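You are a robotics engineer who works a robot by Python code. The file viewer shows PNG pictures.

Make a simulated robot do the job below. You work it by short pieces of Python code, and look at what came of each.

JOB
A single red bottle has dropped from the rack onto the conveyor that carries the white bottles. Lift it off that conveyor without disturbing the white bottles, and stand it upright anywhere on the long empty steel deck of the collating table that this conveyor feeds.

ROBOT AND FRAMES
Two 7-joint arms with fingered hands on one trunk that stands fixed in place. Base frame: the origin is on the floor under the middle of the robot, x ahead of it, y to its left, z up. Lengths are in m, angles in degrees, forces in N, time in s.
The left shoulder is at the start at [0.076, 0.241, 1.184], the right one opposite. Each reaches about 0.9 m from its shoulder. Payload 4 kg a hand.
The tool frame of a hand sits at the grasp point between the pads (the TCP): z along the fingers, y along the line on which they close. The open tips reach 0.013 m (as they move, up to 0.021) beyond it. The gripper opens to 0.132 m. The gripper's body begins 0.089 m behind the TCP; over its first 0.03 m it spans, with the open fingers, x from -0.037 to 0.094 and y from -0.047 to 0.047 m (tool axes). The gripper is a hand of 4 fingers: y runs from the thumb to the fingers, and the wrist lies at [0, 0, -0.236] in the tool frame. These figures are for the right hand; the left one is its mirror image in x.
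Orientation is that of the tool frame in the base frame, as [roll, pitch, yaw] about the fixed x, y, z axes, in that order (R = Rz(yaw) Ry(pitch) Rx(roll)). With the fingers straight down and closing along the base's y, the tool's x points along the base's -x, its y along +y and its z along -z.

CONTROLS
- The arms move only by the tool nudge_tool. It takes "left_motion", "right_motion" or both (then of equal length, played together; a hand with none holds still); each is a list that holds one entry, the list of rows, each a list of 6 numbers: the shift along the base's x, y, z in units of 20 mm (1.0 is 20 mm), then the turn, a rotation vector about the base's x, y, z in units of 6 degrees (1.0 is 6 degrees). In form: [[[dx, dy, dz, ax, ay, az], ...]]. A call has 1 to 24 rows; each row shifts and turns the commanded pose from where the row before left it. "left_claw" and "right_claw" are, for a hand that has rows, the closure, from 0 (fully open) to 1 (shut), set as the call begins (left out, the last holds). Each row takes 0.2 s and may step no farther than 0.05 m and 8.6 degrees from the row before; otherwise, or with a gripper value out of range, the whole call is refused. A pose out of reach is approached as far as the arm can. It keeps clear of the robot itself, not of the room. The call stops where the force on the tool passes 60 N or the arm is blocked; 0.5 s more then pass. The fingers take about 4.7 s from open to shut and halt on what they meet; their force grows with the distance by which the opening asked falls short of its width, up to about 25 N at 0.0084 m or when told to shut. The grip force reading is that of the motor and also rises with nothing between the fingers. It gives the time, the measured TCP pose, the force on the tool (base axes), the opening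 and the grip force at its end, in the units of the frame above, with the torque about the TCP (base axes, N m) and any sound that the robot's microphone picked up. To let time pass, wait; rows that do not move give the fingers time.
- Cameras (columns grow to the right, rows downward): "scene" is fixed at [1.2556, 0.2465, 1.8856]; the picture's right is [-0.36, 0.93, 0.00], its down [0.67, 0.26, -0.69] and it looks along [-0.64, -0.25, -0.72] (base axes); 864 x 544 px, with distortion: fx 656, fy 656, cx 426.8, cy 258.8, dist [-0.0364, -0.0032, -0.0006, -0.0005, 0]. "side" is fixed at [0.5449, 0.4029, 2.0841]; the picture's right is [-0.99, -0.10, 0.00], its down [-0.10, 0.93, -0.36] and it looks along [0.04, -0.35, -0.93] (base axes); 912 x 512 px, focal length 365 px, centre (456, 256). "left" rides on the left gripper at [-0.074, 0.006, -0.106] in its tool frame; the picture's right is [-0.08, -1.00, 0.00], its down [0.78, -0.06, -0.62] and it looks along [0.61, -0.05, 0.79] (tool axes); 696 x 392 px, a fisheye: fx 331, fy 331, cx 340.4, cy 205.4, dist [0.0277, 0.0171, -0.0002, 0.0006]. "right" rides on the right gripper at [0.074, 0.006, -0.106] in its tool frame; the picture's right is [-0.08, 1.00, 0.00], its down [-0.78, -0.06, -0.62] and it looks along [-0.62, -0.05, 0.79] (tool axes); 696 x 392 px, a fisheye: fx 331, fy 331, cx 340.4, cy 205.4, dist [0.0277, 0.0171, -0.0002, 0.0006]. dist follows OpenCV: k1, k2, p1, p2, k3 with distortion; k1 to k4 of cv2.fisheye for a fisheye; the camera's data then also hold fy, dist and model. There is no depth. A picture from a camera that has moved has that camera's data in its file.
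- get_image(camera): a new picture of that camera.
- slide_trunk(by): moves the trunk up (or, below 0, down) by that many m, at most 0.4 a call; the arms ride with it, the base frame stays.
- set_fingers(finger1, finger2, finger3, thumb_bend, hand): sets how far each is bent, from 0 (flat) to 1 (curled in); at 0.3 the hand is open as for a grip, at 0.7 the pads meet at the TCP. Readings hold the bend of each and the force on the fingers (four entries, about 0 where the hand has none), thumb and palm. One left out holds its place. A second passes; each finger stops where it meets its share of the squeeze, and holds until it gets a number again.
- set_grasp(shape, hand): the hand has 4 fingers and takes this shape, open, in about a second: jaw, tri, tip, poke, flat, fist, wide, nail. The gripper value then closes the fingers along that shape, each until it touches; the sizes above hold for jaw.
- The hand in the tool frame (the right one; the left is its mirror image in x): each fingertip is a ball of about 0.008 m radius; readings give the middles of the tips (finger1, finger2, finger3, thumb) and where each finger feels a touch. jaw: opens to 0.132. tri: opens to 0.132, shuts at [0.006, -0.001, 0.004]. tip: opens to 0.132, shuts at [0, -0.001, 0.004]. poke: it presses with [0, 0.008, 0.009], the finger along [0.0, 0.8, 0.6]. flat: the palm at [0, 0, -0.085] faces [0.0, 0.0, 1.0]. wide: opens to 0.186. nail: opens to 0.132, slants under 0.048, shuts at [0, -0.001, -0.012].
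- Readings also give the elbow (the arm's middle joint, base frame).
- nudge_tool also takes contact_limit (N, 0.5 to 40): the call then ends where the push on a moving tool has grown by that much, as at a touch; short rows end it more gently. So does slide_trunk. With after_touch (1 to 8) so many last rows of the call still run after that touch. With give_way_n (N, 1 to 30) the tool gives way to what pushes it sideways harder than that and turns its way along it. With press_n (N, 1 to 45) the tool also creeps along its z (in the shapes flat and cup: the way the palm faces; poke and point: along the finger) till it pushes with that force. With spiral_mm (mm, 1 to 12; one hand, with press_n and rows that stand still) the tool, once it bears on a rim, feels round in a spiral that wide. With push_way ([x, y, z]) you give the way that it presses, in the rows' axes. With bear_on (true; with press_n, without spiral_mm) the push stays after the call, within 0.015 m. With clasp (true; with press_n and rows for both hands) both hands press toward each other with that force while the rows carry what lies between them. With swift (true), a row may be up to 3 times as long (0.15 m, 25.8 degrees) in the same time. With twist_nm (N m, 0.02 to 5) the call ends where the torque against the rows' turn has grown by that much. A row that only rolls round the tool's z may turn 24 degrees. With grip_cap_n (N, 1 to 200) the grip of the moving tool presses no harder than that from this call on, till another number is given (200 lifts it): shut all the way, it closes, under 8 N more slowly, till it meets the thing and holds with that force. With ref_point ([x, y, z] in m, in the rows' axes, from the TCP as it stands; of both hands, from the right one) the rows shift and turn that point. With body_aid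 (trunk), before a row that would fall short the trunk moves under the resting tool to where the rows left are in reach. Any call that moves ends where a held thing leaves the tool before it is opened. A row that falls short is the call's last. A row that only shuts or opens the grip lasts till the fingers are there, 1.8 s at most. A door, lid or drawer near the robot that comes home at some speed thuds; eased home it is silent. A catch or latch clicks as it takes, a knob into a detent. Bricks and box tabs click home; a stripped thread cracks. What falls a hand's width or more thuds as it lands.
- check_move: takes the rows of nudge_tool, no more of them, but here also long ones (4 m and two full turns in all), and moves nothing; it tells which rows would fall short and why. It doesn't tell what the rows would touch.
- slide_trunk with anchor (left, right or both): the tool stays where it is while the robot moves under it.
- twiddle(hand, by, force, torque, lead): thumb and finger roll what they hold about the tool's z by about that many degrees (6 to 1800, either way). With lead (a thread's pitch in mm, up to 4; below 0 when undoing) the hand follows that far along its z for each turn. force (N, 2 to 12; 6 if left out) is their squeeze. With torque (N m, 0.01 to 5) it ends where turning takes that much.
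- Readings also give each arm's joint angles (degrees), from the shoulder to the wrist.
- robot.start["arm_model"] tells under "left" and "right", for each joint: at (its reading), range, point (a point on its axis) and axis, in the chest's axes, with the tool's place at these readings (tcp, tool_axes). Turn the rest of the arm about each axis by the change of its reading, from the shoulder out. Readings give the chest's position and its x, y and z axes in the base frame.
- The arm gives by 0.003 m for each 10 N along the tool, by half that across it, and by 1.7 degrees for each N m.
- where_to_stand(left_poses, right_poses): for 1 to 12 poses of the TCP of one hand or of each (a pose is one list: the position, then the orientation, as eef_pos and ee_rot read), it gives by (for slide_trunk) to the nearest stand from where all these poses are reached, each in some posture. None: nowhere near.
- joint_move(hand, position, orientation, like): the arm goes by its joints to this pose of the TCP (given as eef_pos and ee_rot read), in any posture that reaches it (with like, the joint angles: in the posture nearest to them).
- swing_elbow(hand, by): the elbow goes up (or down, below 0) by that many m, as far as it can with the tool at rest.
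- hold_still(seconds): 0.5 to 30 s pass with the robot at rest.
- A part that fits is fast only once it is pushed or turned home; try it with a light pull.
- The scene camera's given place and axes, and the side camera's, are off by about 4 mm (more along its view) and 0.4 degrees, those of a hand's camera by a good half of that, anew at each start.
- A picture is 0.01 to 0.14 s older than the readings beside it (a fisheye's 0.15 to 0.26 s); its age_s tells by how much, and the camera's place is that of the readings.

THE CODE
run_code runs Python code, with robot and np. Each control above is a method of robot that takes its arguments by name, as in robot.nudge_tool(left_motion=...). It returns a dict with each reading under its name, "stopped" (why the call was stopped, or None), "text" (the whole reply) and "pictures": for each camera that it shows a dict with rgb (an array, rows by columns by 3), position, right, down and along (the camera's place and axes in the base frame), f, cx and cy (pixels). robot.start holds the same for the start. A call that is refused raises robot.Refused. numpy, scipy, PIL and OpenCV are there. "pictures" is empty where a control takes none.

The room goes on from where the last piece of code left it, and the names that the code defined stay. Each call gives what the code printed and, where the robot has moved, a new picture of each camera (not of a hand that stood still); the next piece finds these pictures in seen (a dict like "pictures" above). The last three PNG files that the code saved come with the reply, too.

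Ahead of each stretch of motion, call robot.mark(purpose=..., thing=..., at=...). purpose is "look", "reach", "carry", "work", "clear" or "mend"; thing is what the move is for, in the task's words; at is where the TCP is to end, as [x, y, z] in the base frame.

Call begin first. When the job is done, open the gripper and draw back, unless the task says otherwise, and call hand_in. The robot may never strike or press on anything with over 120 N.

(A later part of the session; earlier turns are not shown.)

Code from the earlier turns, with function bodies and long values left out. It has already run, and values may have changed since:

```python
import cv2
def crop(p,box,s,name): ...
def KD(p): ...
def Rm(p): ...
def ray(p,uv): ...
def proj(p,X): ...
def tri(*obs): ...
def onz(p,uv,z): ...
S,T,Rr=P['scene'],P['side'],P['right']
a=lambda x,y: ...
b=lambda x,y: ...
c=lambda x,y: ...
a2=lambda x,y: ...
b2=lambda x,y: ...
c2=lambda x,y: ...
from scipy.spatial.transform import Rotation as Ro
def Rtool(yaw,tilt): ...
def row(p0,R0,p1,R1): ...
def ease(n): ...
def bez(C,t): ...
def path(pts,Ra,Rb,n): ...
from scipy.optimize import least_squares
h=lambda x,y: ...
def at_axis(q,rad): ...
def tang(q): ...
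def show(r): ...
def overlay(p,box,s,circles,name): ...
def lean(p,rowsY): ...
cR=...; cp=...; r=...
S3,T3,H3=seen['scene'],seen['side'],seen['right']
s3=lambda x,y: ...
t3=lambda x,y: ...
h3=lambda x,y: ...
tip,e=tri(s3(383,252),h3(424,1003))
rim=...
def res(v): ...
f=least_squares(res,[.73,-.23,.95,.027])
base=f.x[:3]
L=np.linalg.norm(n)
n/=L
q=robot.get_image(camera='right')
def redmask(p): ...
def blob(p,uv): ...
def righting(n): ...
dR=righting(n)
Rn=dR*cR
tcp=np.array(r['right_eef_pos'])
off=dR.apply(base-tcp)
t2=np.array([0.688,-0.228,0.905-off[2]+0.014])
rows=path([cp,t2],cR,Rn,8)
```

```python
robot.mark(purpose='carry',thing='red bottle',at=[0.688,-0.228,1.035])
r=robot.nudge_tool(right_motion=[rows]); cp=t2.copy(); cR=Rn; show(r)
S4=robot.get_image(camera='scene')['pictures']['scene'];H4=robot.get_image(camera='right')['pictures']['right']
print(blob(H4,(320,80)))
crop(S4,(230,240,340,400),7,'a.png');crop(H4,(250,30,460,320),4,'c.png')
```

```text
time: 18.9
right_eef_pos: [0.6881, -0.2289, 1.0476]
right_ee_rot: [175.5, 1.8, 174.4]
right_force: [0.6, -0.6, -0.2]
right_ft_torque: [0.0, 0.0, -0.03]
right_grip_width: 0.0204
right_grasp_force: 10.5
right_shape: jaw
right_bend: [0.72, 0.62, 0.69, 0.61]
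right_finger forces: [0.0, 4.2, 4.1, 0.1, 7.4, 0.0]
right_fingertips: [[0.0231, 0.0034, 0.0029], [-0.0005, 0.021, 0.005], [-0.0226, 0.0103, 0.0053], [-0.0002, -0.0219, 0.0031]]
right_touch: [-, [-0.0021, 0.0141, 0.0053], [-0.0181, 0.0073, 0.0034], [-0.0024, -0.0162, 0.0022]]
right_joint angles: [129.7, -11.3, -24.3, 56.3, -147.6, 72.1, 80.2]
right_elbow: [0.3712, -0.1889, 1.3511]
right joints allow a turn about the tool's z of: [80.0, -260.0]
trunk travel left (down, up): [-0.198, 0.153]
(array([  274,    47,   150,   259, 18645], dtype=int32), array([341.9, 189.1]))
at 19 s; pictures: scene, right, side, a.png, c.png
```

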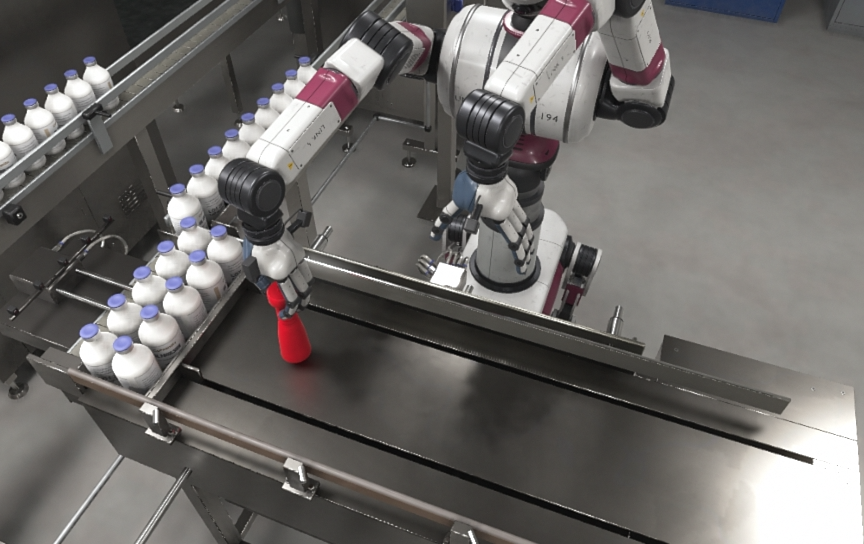

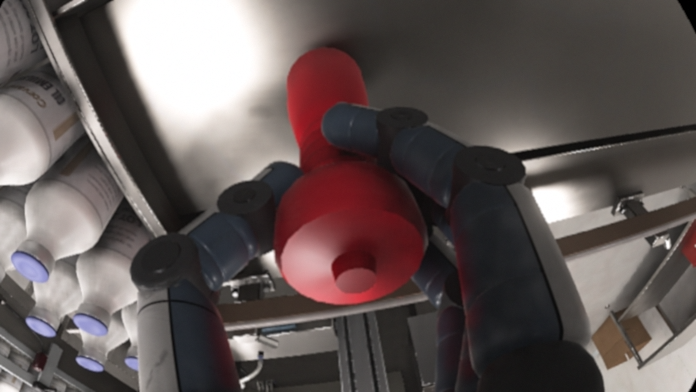

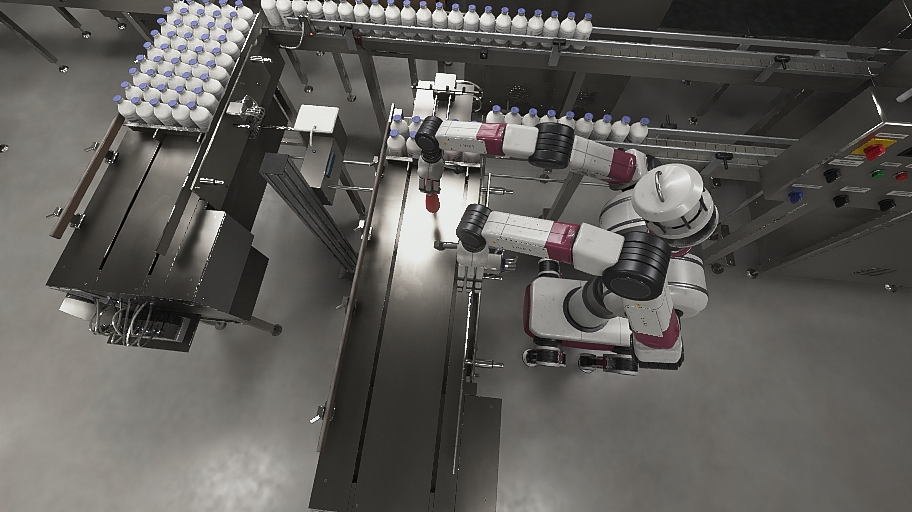

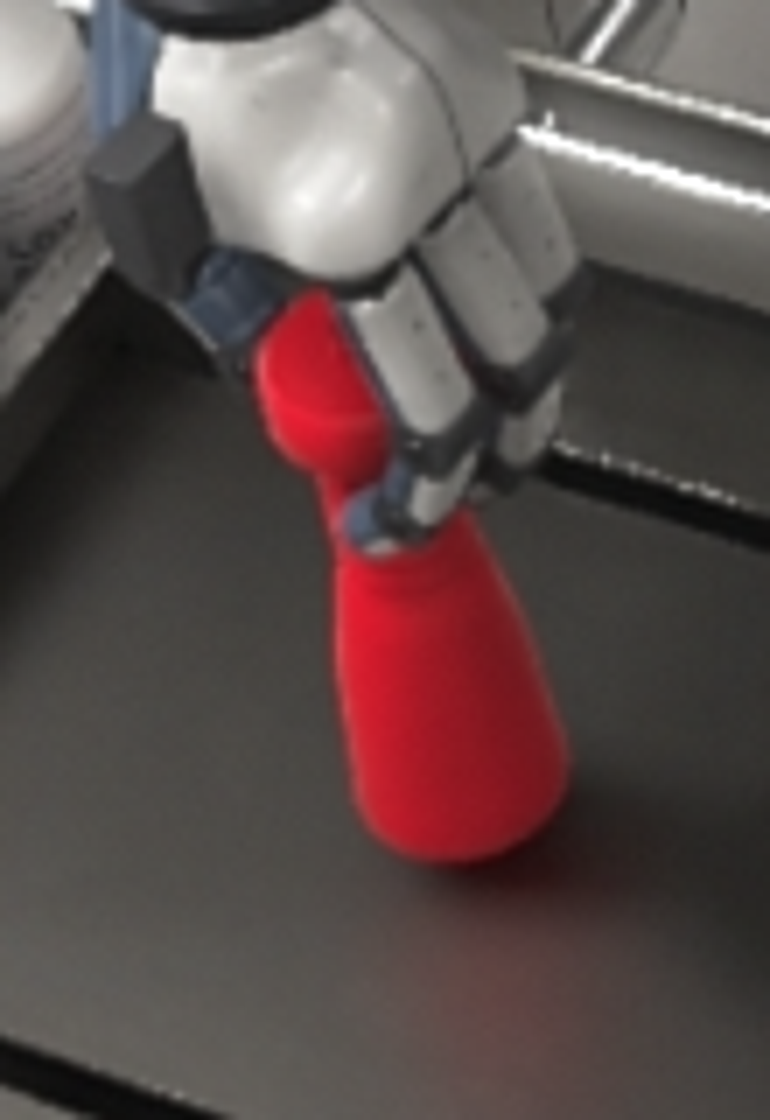

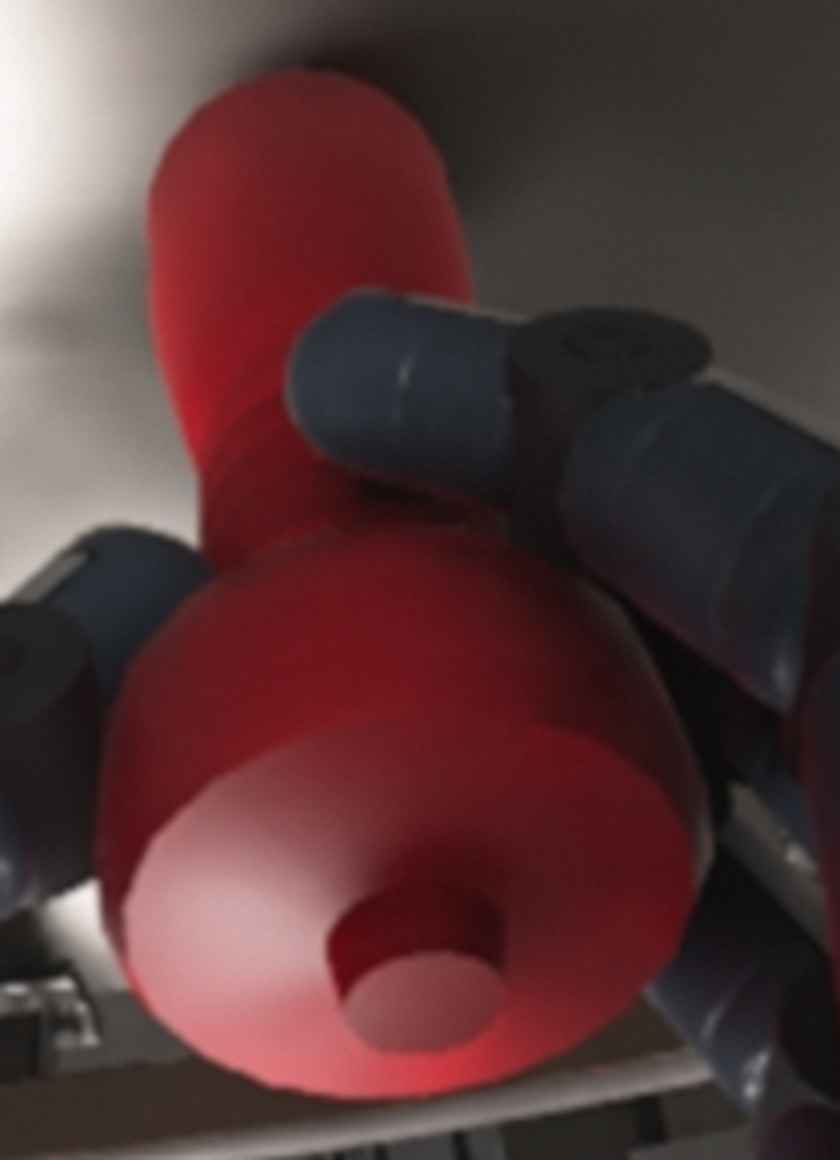

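```python
robot.mark(purpose='carry',thing='red bottle',at=[0.688,-0.228,1.033])
r=robot.nudge_tool(right_motion=[[[0,0,-0.15,0,0,0]]*2+[[0,0,-0.1,0,0,0]]*10],contact_limit=3); show(r)
S5=robot.get_image(camera='scene')['pictures']['scene'];H5=robot.get_image(camera='right')['pictures']['right'];T5=robot.get_image(camera='side')['pictures']['side']
print(blob(H5,(320,80)))
zb=r['right_eef_pos'][2]-0.130
C=[(0.692,-0.224,zb,0.027),(0.692,-0.224,zb+.1,0.016),(0.692,-0.224,zb+.16,0.024)]
overlay(S5,(230,240,340,400),7,C,'a.png');overlay(T5,(400,165,460,230),12,C,'b.png')
```

```text
time: 21.2
right_eef_pos: [0.6888, -0.2278, 1.0343]
right_ee_rot: [175.5, 1.8, 174.4]
right_force: [0.3, -0.3, 0.6]
right_ft_torque: [-0.03, -0.01, 0.0]
right_grip_width: 0.0208
right_grasp_force: 12.9
right_shape: jaw
right_bend: [0.73, 0.63, 0.7, 0.61]
right_finger forces: [0.0, 5.4, 5.1, 0.0, 9.4, 0.0]
right_fingertips: [[0.0226, 0.0023, 0.0018], [0.0, 0.0197, 0.0056], [-0.023, 0.0094, 0.0035], [-0.0002, -0.0219, 0.0031]]
right_touch: [-, [-0.0018, 0.0157, 0.0042], [-0.0179, 0.0058, 0.0033], [-0.0024, -0.0162, 0.0014]]
right_joint angles: [128.6, -11.6, -24.3, 57.3, -146.9, 70.3, 79.6]
right_elbow: [0.3769, -0.1821, 1.3426]
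right joints allow a turn about the tool's z of: [70.0, -260.0]
trunk travel left (down, up): [-0.198, 0.153]
stopped in row 9 (right hand): the force on the tool changed by as much as was asked; the commanded pose now lies on the row's line, as far along as the tool got
(array([  273,    47,   150,   260, 18537], dtype=int32), array([341.6, 189.4]))
at 21 s; pictures: scene, right, side, a.png, b.png
```

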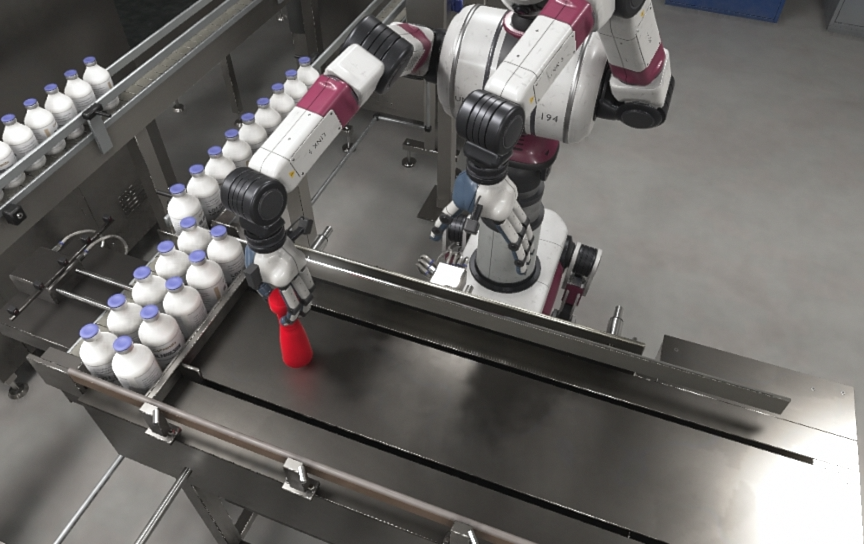

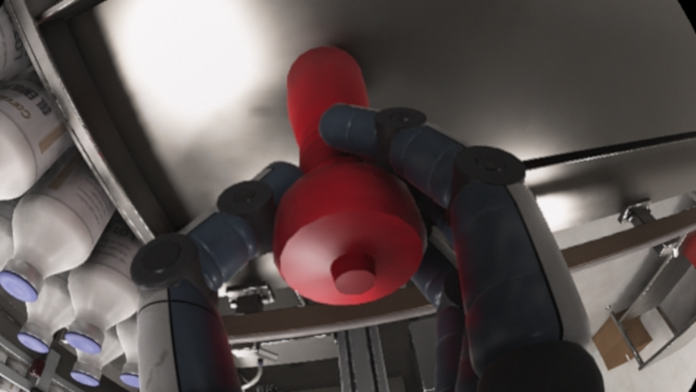

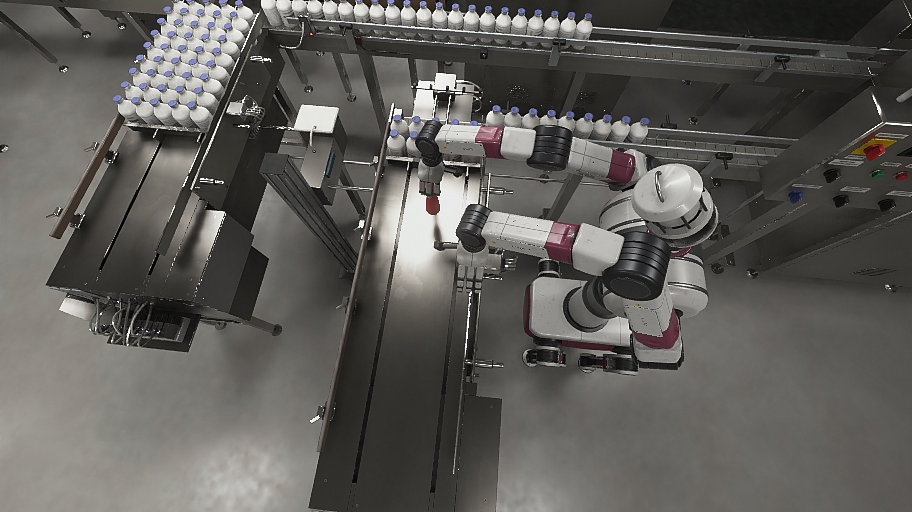

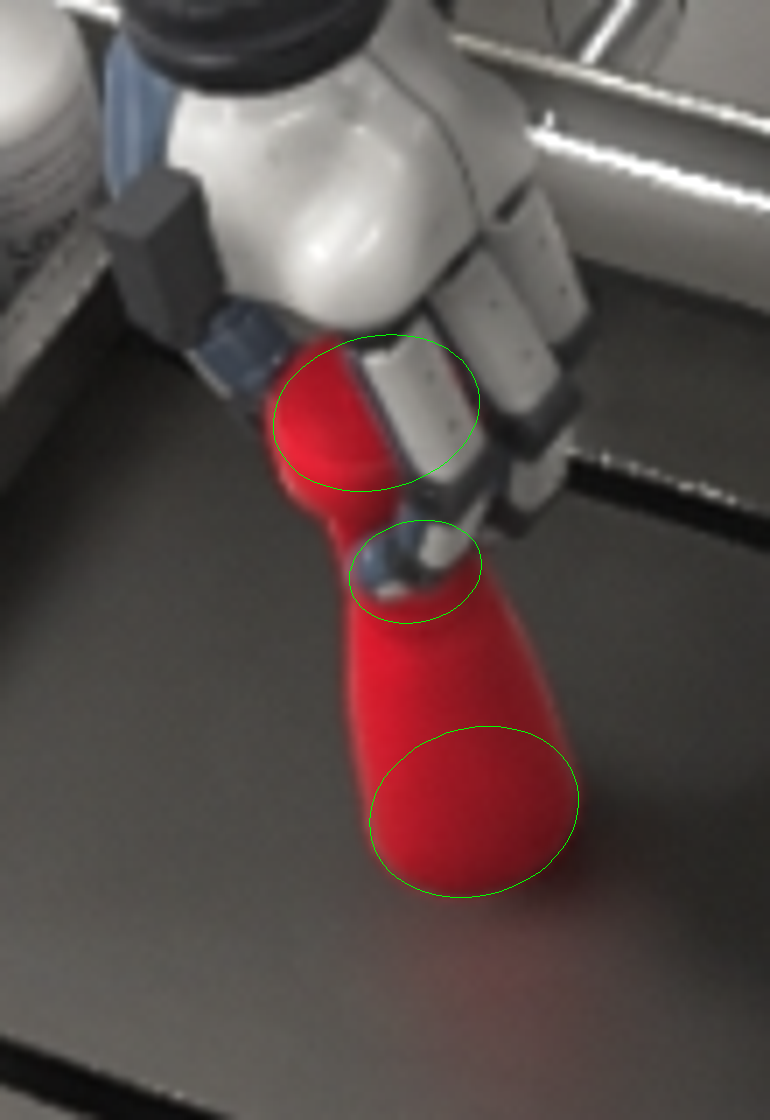

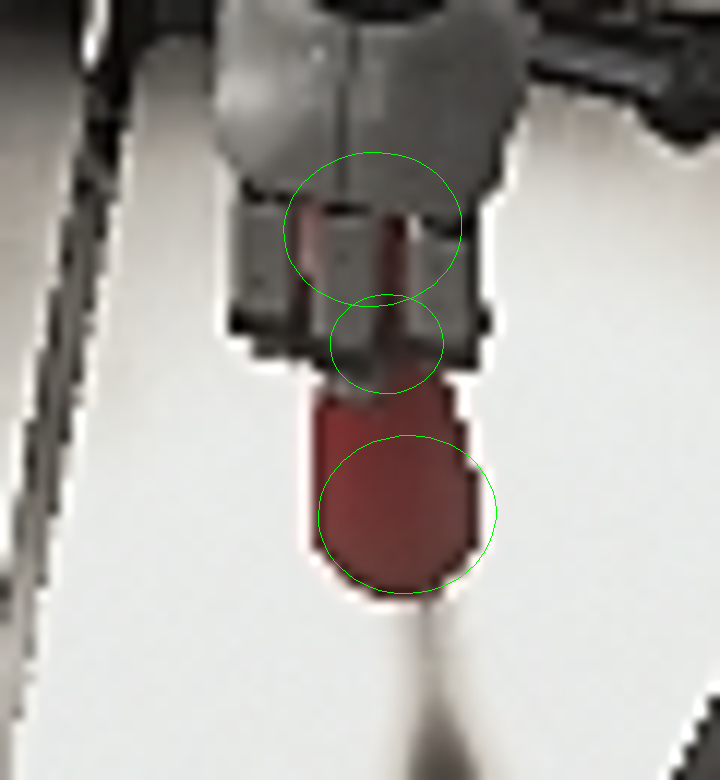

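```python
cp=np.array(r['right_eef_pos'])
out=np.array([0.61,-0.25,1.18])
robot.mark(purpose='clear',thing='red bottle',at=[float(v) for v in out])
r=robot.nudge_tool(right_motion=[[[0]*6]*2],right_claw=0.28); show(r)
```

```text
time: 23.4
right_eef_pos: [0.689, -0.2279, 1.0342]
right_ee_rot: [175.5, 1.8, 174.4]
right_force: [0.6, -0.5, 0.0]
right_mean force: [-0.04, 0.1, 0.16]
right_ft_torque: [-0.01, -0.04, 0.01]
right_grip_width: 0.0918
right_grasp_force: 0.0
right_shape: jaw
right_bend: [0.41, 0.41, 0.42, 0.43]
right_finger forces: [0.1, 0.0, 0.1, 0.0, 0.0, 0.0]
right_fingertips: [[0.0227, 0.0548, 0.0053], [0.0006, 0.0548, 0.0047], [-0.023, 0.0554, 0.0057], [0.0004, -0.0572, 0.003]]
right_joint angles: [128.6, -11.6, -24.3, 57.3, -146.9, 70.3, 79.6]
right_elbow: [0.3769, -0.1821, 1.3426]
right joints allow a turn about the tool's z of: [70.0, -260.0]
trunk travel left (down, up): [-0.198, 0.153]
at 23 s; pictures: scene, right, side
```

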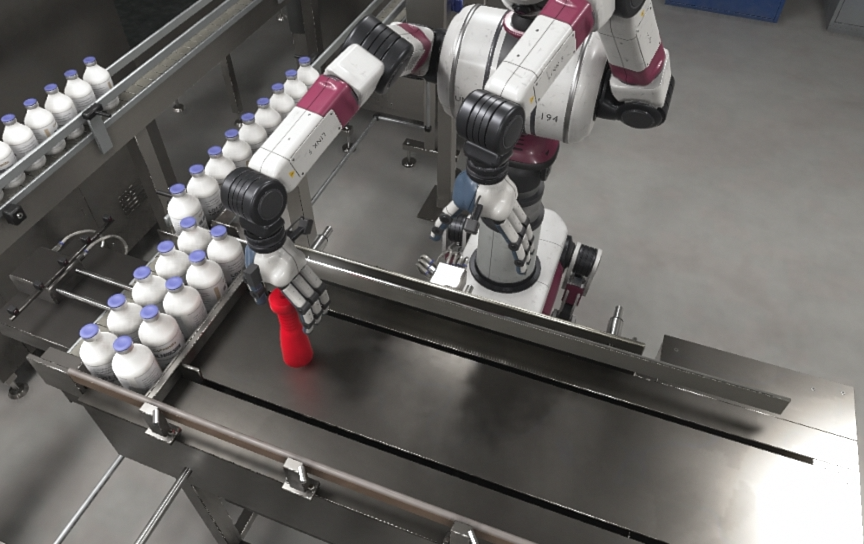

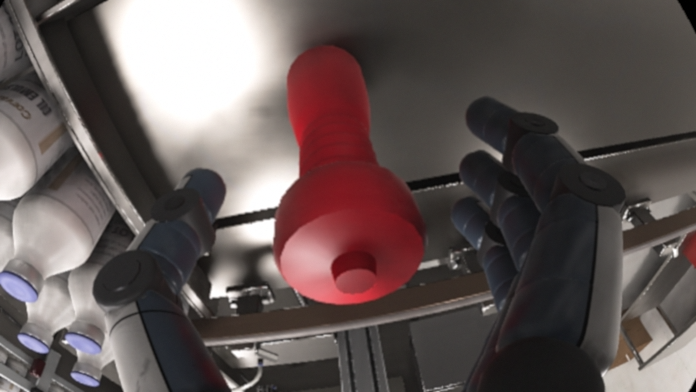

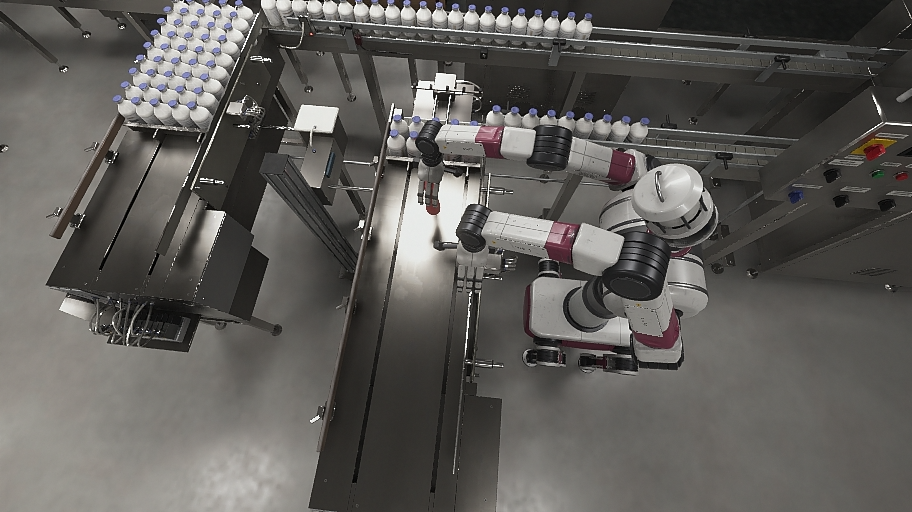

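```python
rows=path([bez([cp,cp+[-0.005,0,0.12],out],t) for t in np.linspace(0,1,40)],cR,cR,9)
ck=robot.check_move(right_motion=[rows])['text'];print(ck)
if 'every row' in ck:
    robot.mark(purpose='clear',thing='red bottle',at=[float(v) for v in out])
    r=robot.nudge_tool(right_motion=[rows],right_claw=0.0); show(r)
    S6=robot.get_image(camera='scene')['pictures']['scene']
    def caps(p):
        im=p['rgb'].astype(int);m=(im[...,2]>im[...,0]+35)&(im[...,2]>150)
        n_,l,st,ce=cv2.connectedComponentsWithStats(m.astype(np.uint8));return ce[1:][st[1:,4]>25]
    A,B=caps(S),caps(S6);print(len(A),len(B),np.linalg.norm(A[:,None]-B[None],axis=2).min(1).round(1))
    crop(S6,(60,150,400,420),3,'a.png')
```

```text
every row is in reach
right fingertips at the last pose, as now bent (base frame): [[0.592, -0.193, 1.178], [0.614, -0.195, 1.178], [0.637, -0.198, 1.179], [0.604, -0.307, 1.171]]
time: 25.7
right_eef_pos: [0.6094, -0.2504, 1.1803]
right_ee_rot: [175.5, 1.9, 174.4]
right_force: [-0.1, 0.0, 0.9]
right_ft_torque: [0.01, -0.02, -0.04]
right_grip_width: 0.131
right_grasp_force: 0.0
right_shape: jaw
right_bend: [0.3, 0.3, 0.3, 0.3]
right_finger forces: [0.0, 0.0, 0.1, 0.1, 0.0, 0.0]
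right_fingertips: [[0.0232, 0.0736, 0.0048], [0.0007, 0.0737, 0.0052], [-0.0226, 0.0741, 0.0048], [0.0004, -0.0757, 0.0024]]
right_joint angles: [149.6, -13.5, -26.2, 71.1, -149.2, 79.7, 75.0]
right_elbow: [0.2978, -0.1739, 1.4431]
right joints allow a turn about the tool's z of: [30.0, -250.0]
trunk travel left (down, up): [-0.198, 0.153]
23 19 [0.000e+00 1.037e+02 0.000e+00 8.490e+01 0.000e+00 6.540e+01 1.000e-01
 1.000e-01 2.290e+01 1.000e-01 1.000e-01 1.000e-01 1.000e-01 1.000e-01
 1.000e-01 1.000e-01 1.000e-01 4.000e-01 1.000e-01 0.000e+00 0.000e+00
 0.000e+00 0.000e+00]
at 26 s; pictures: scene, right, side, a.png
```

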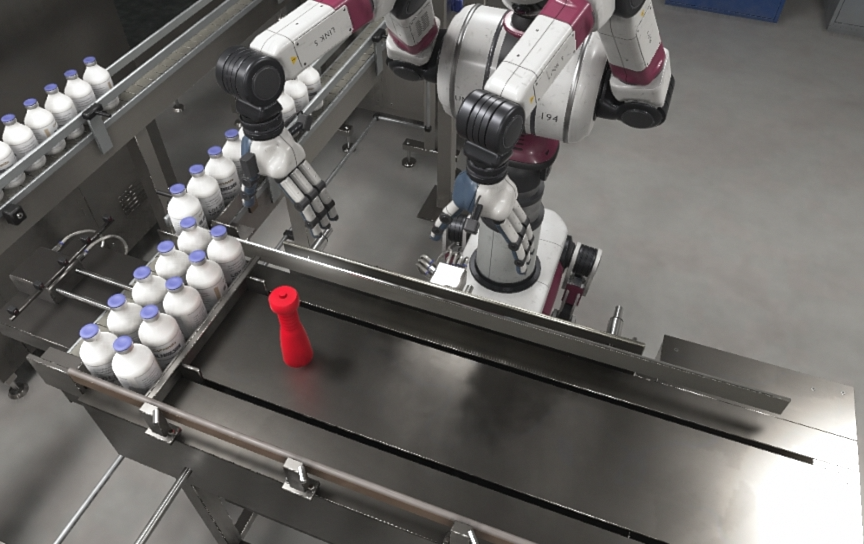

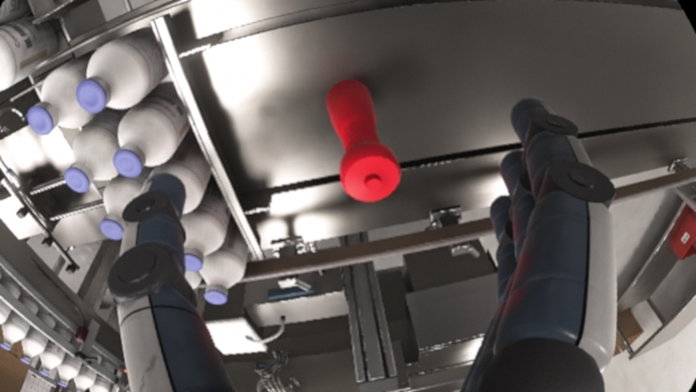

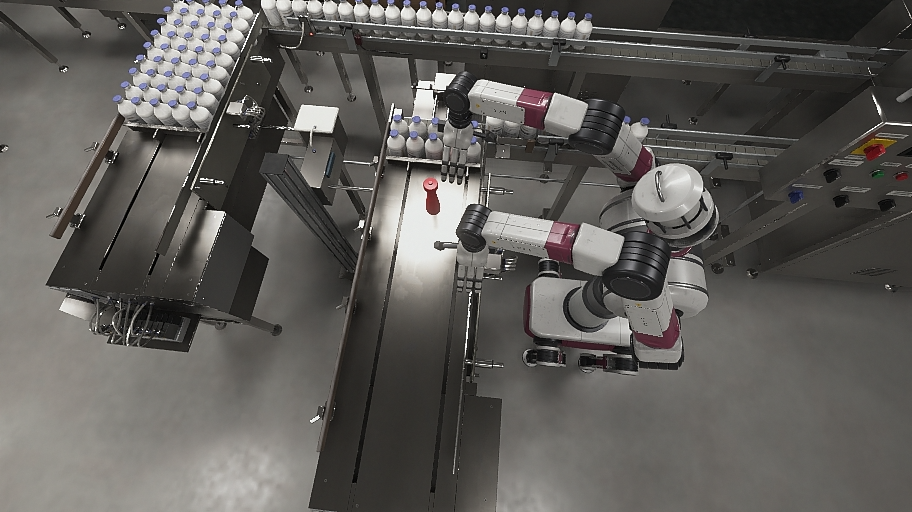

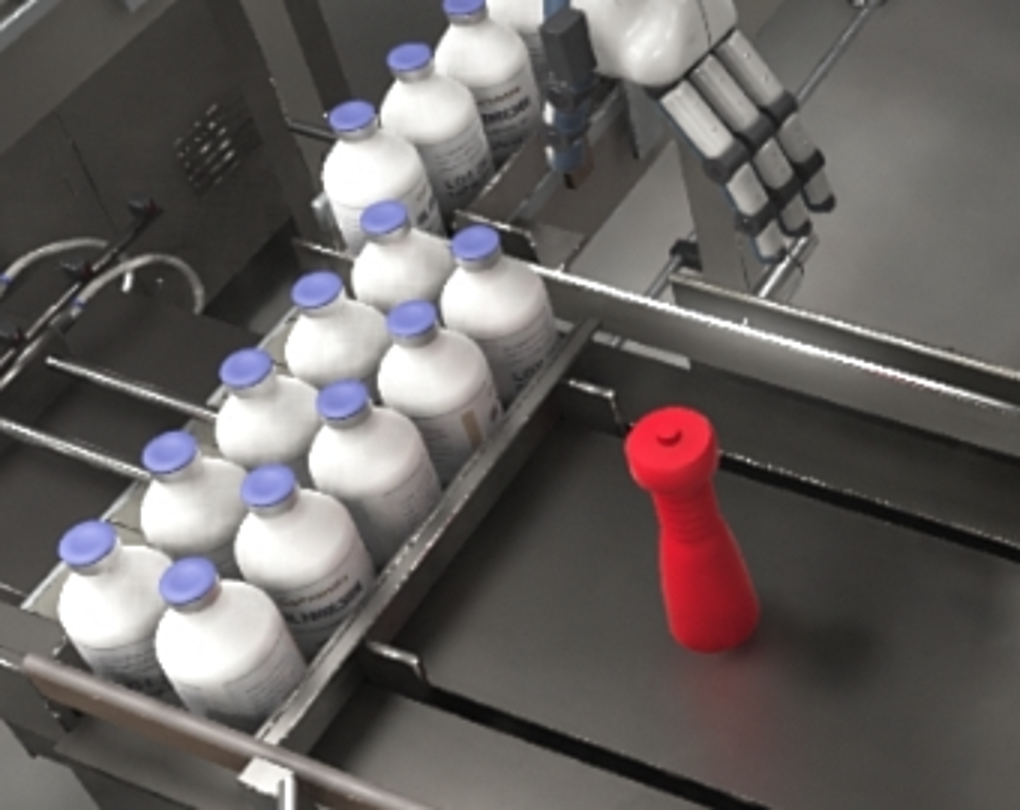

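Request:
hand_in()

```text
Handed in.
```

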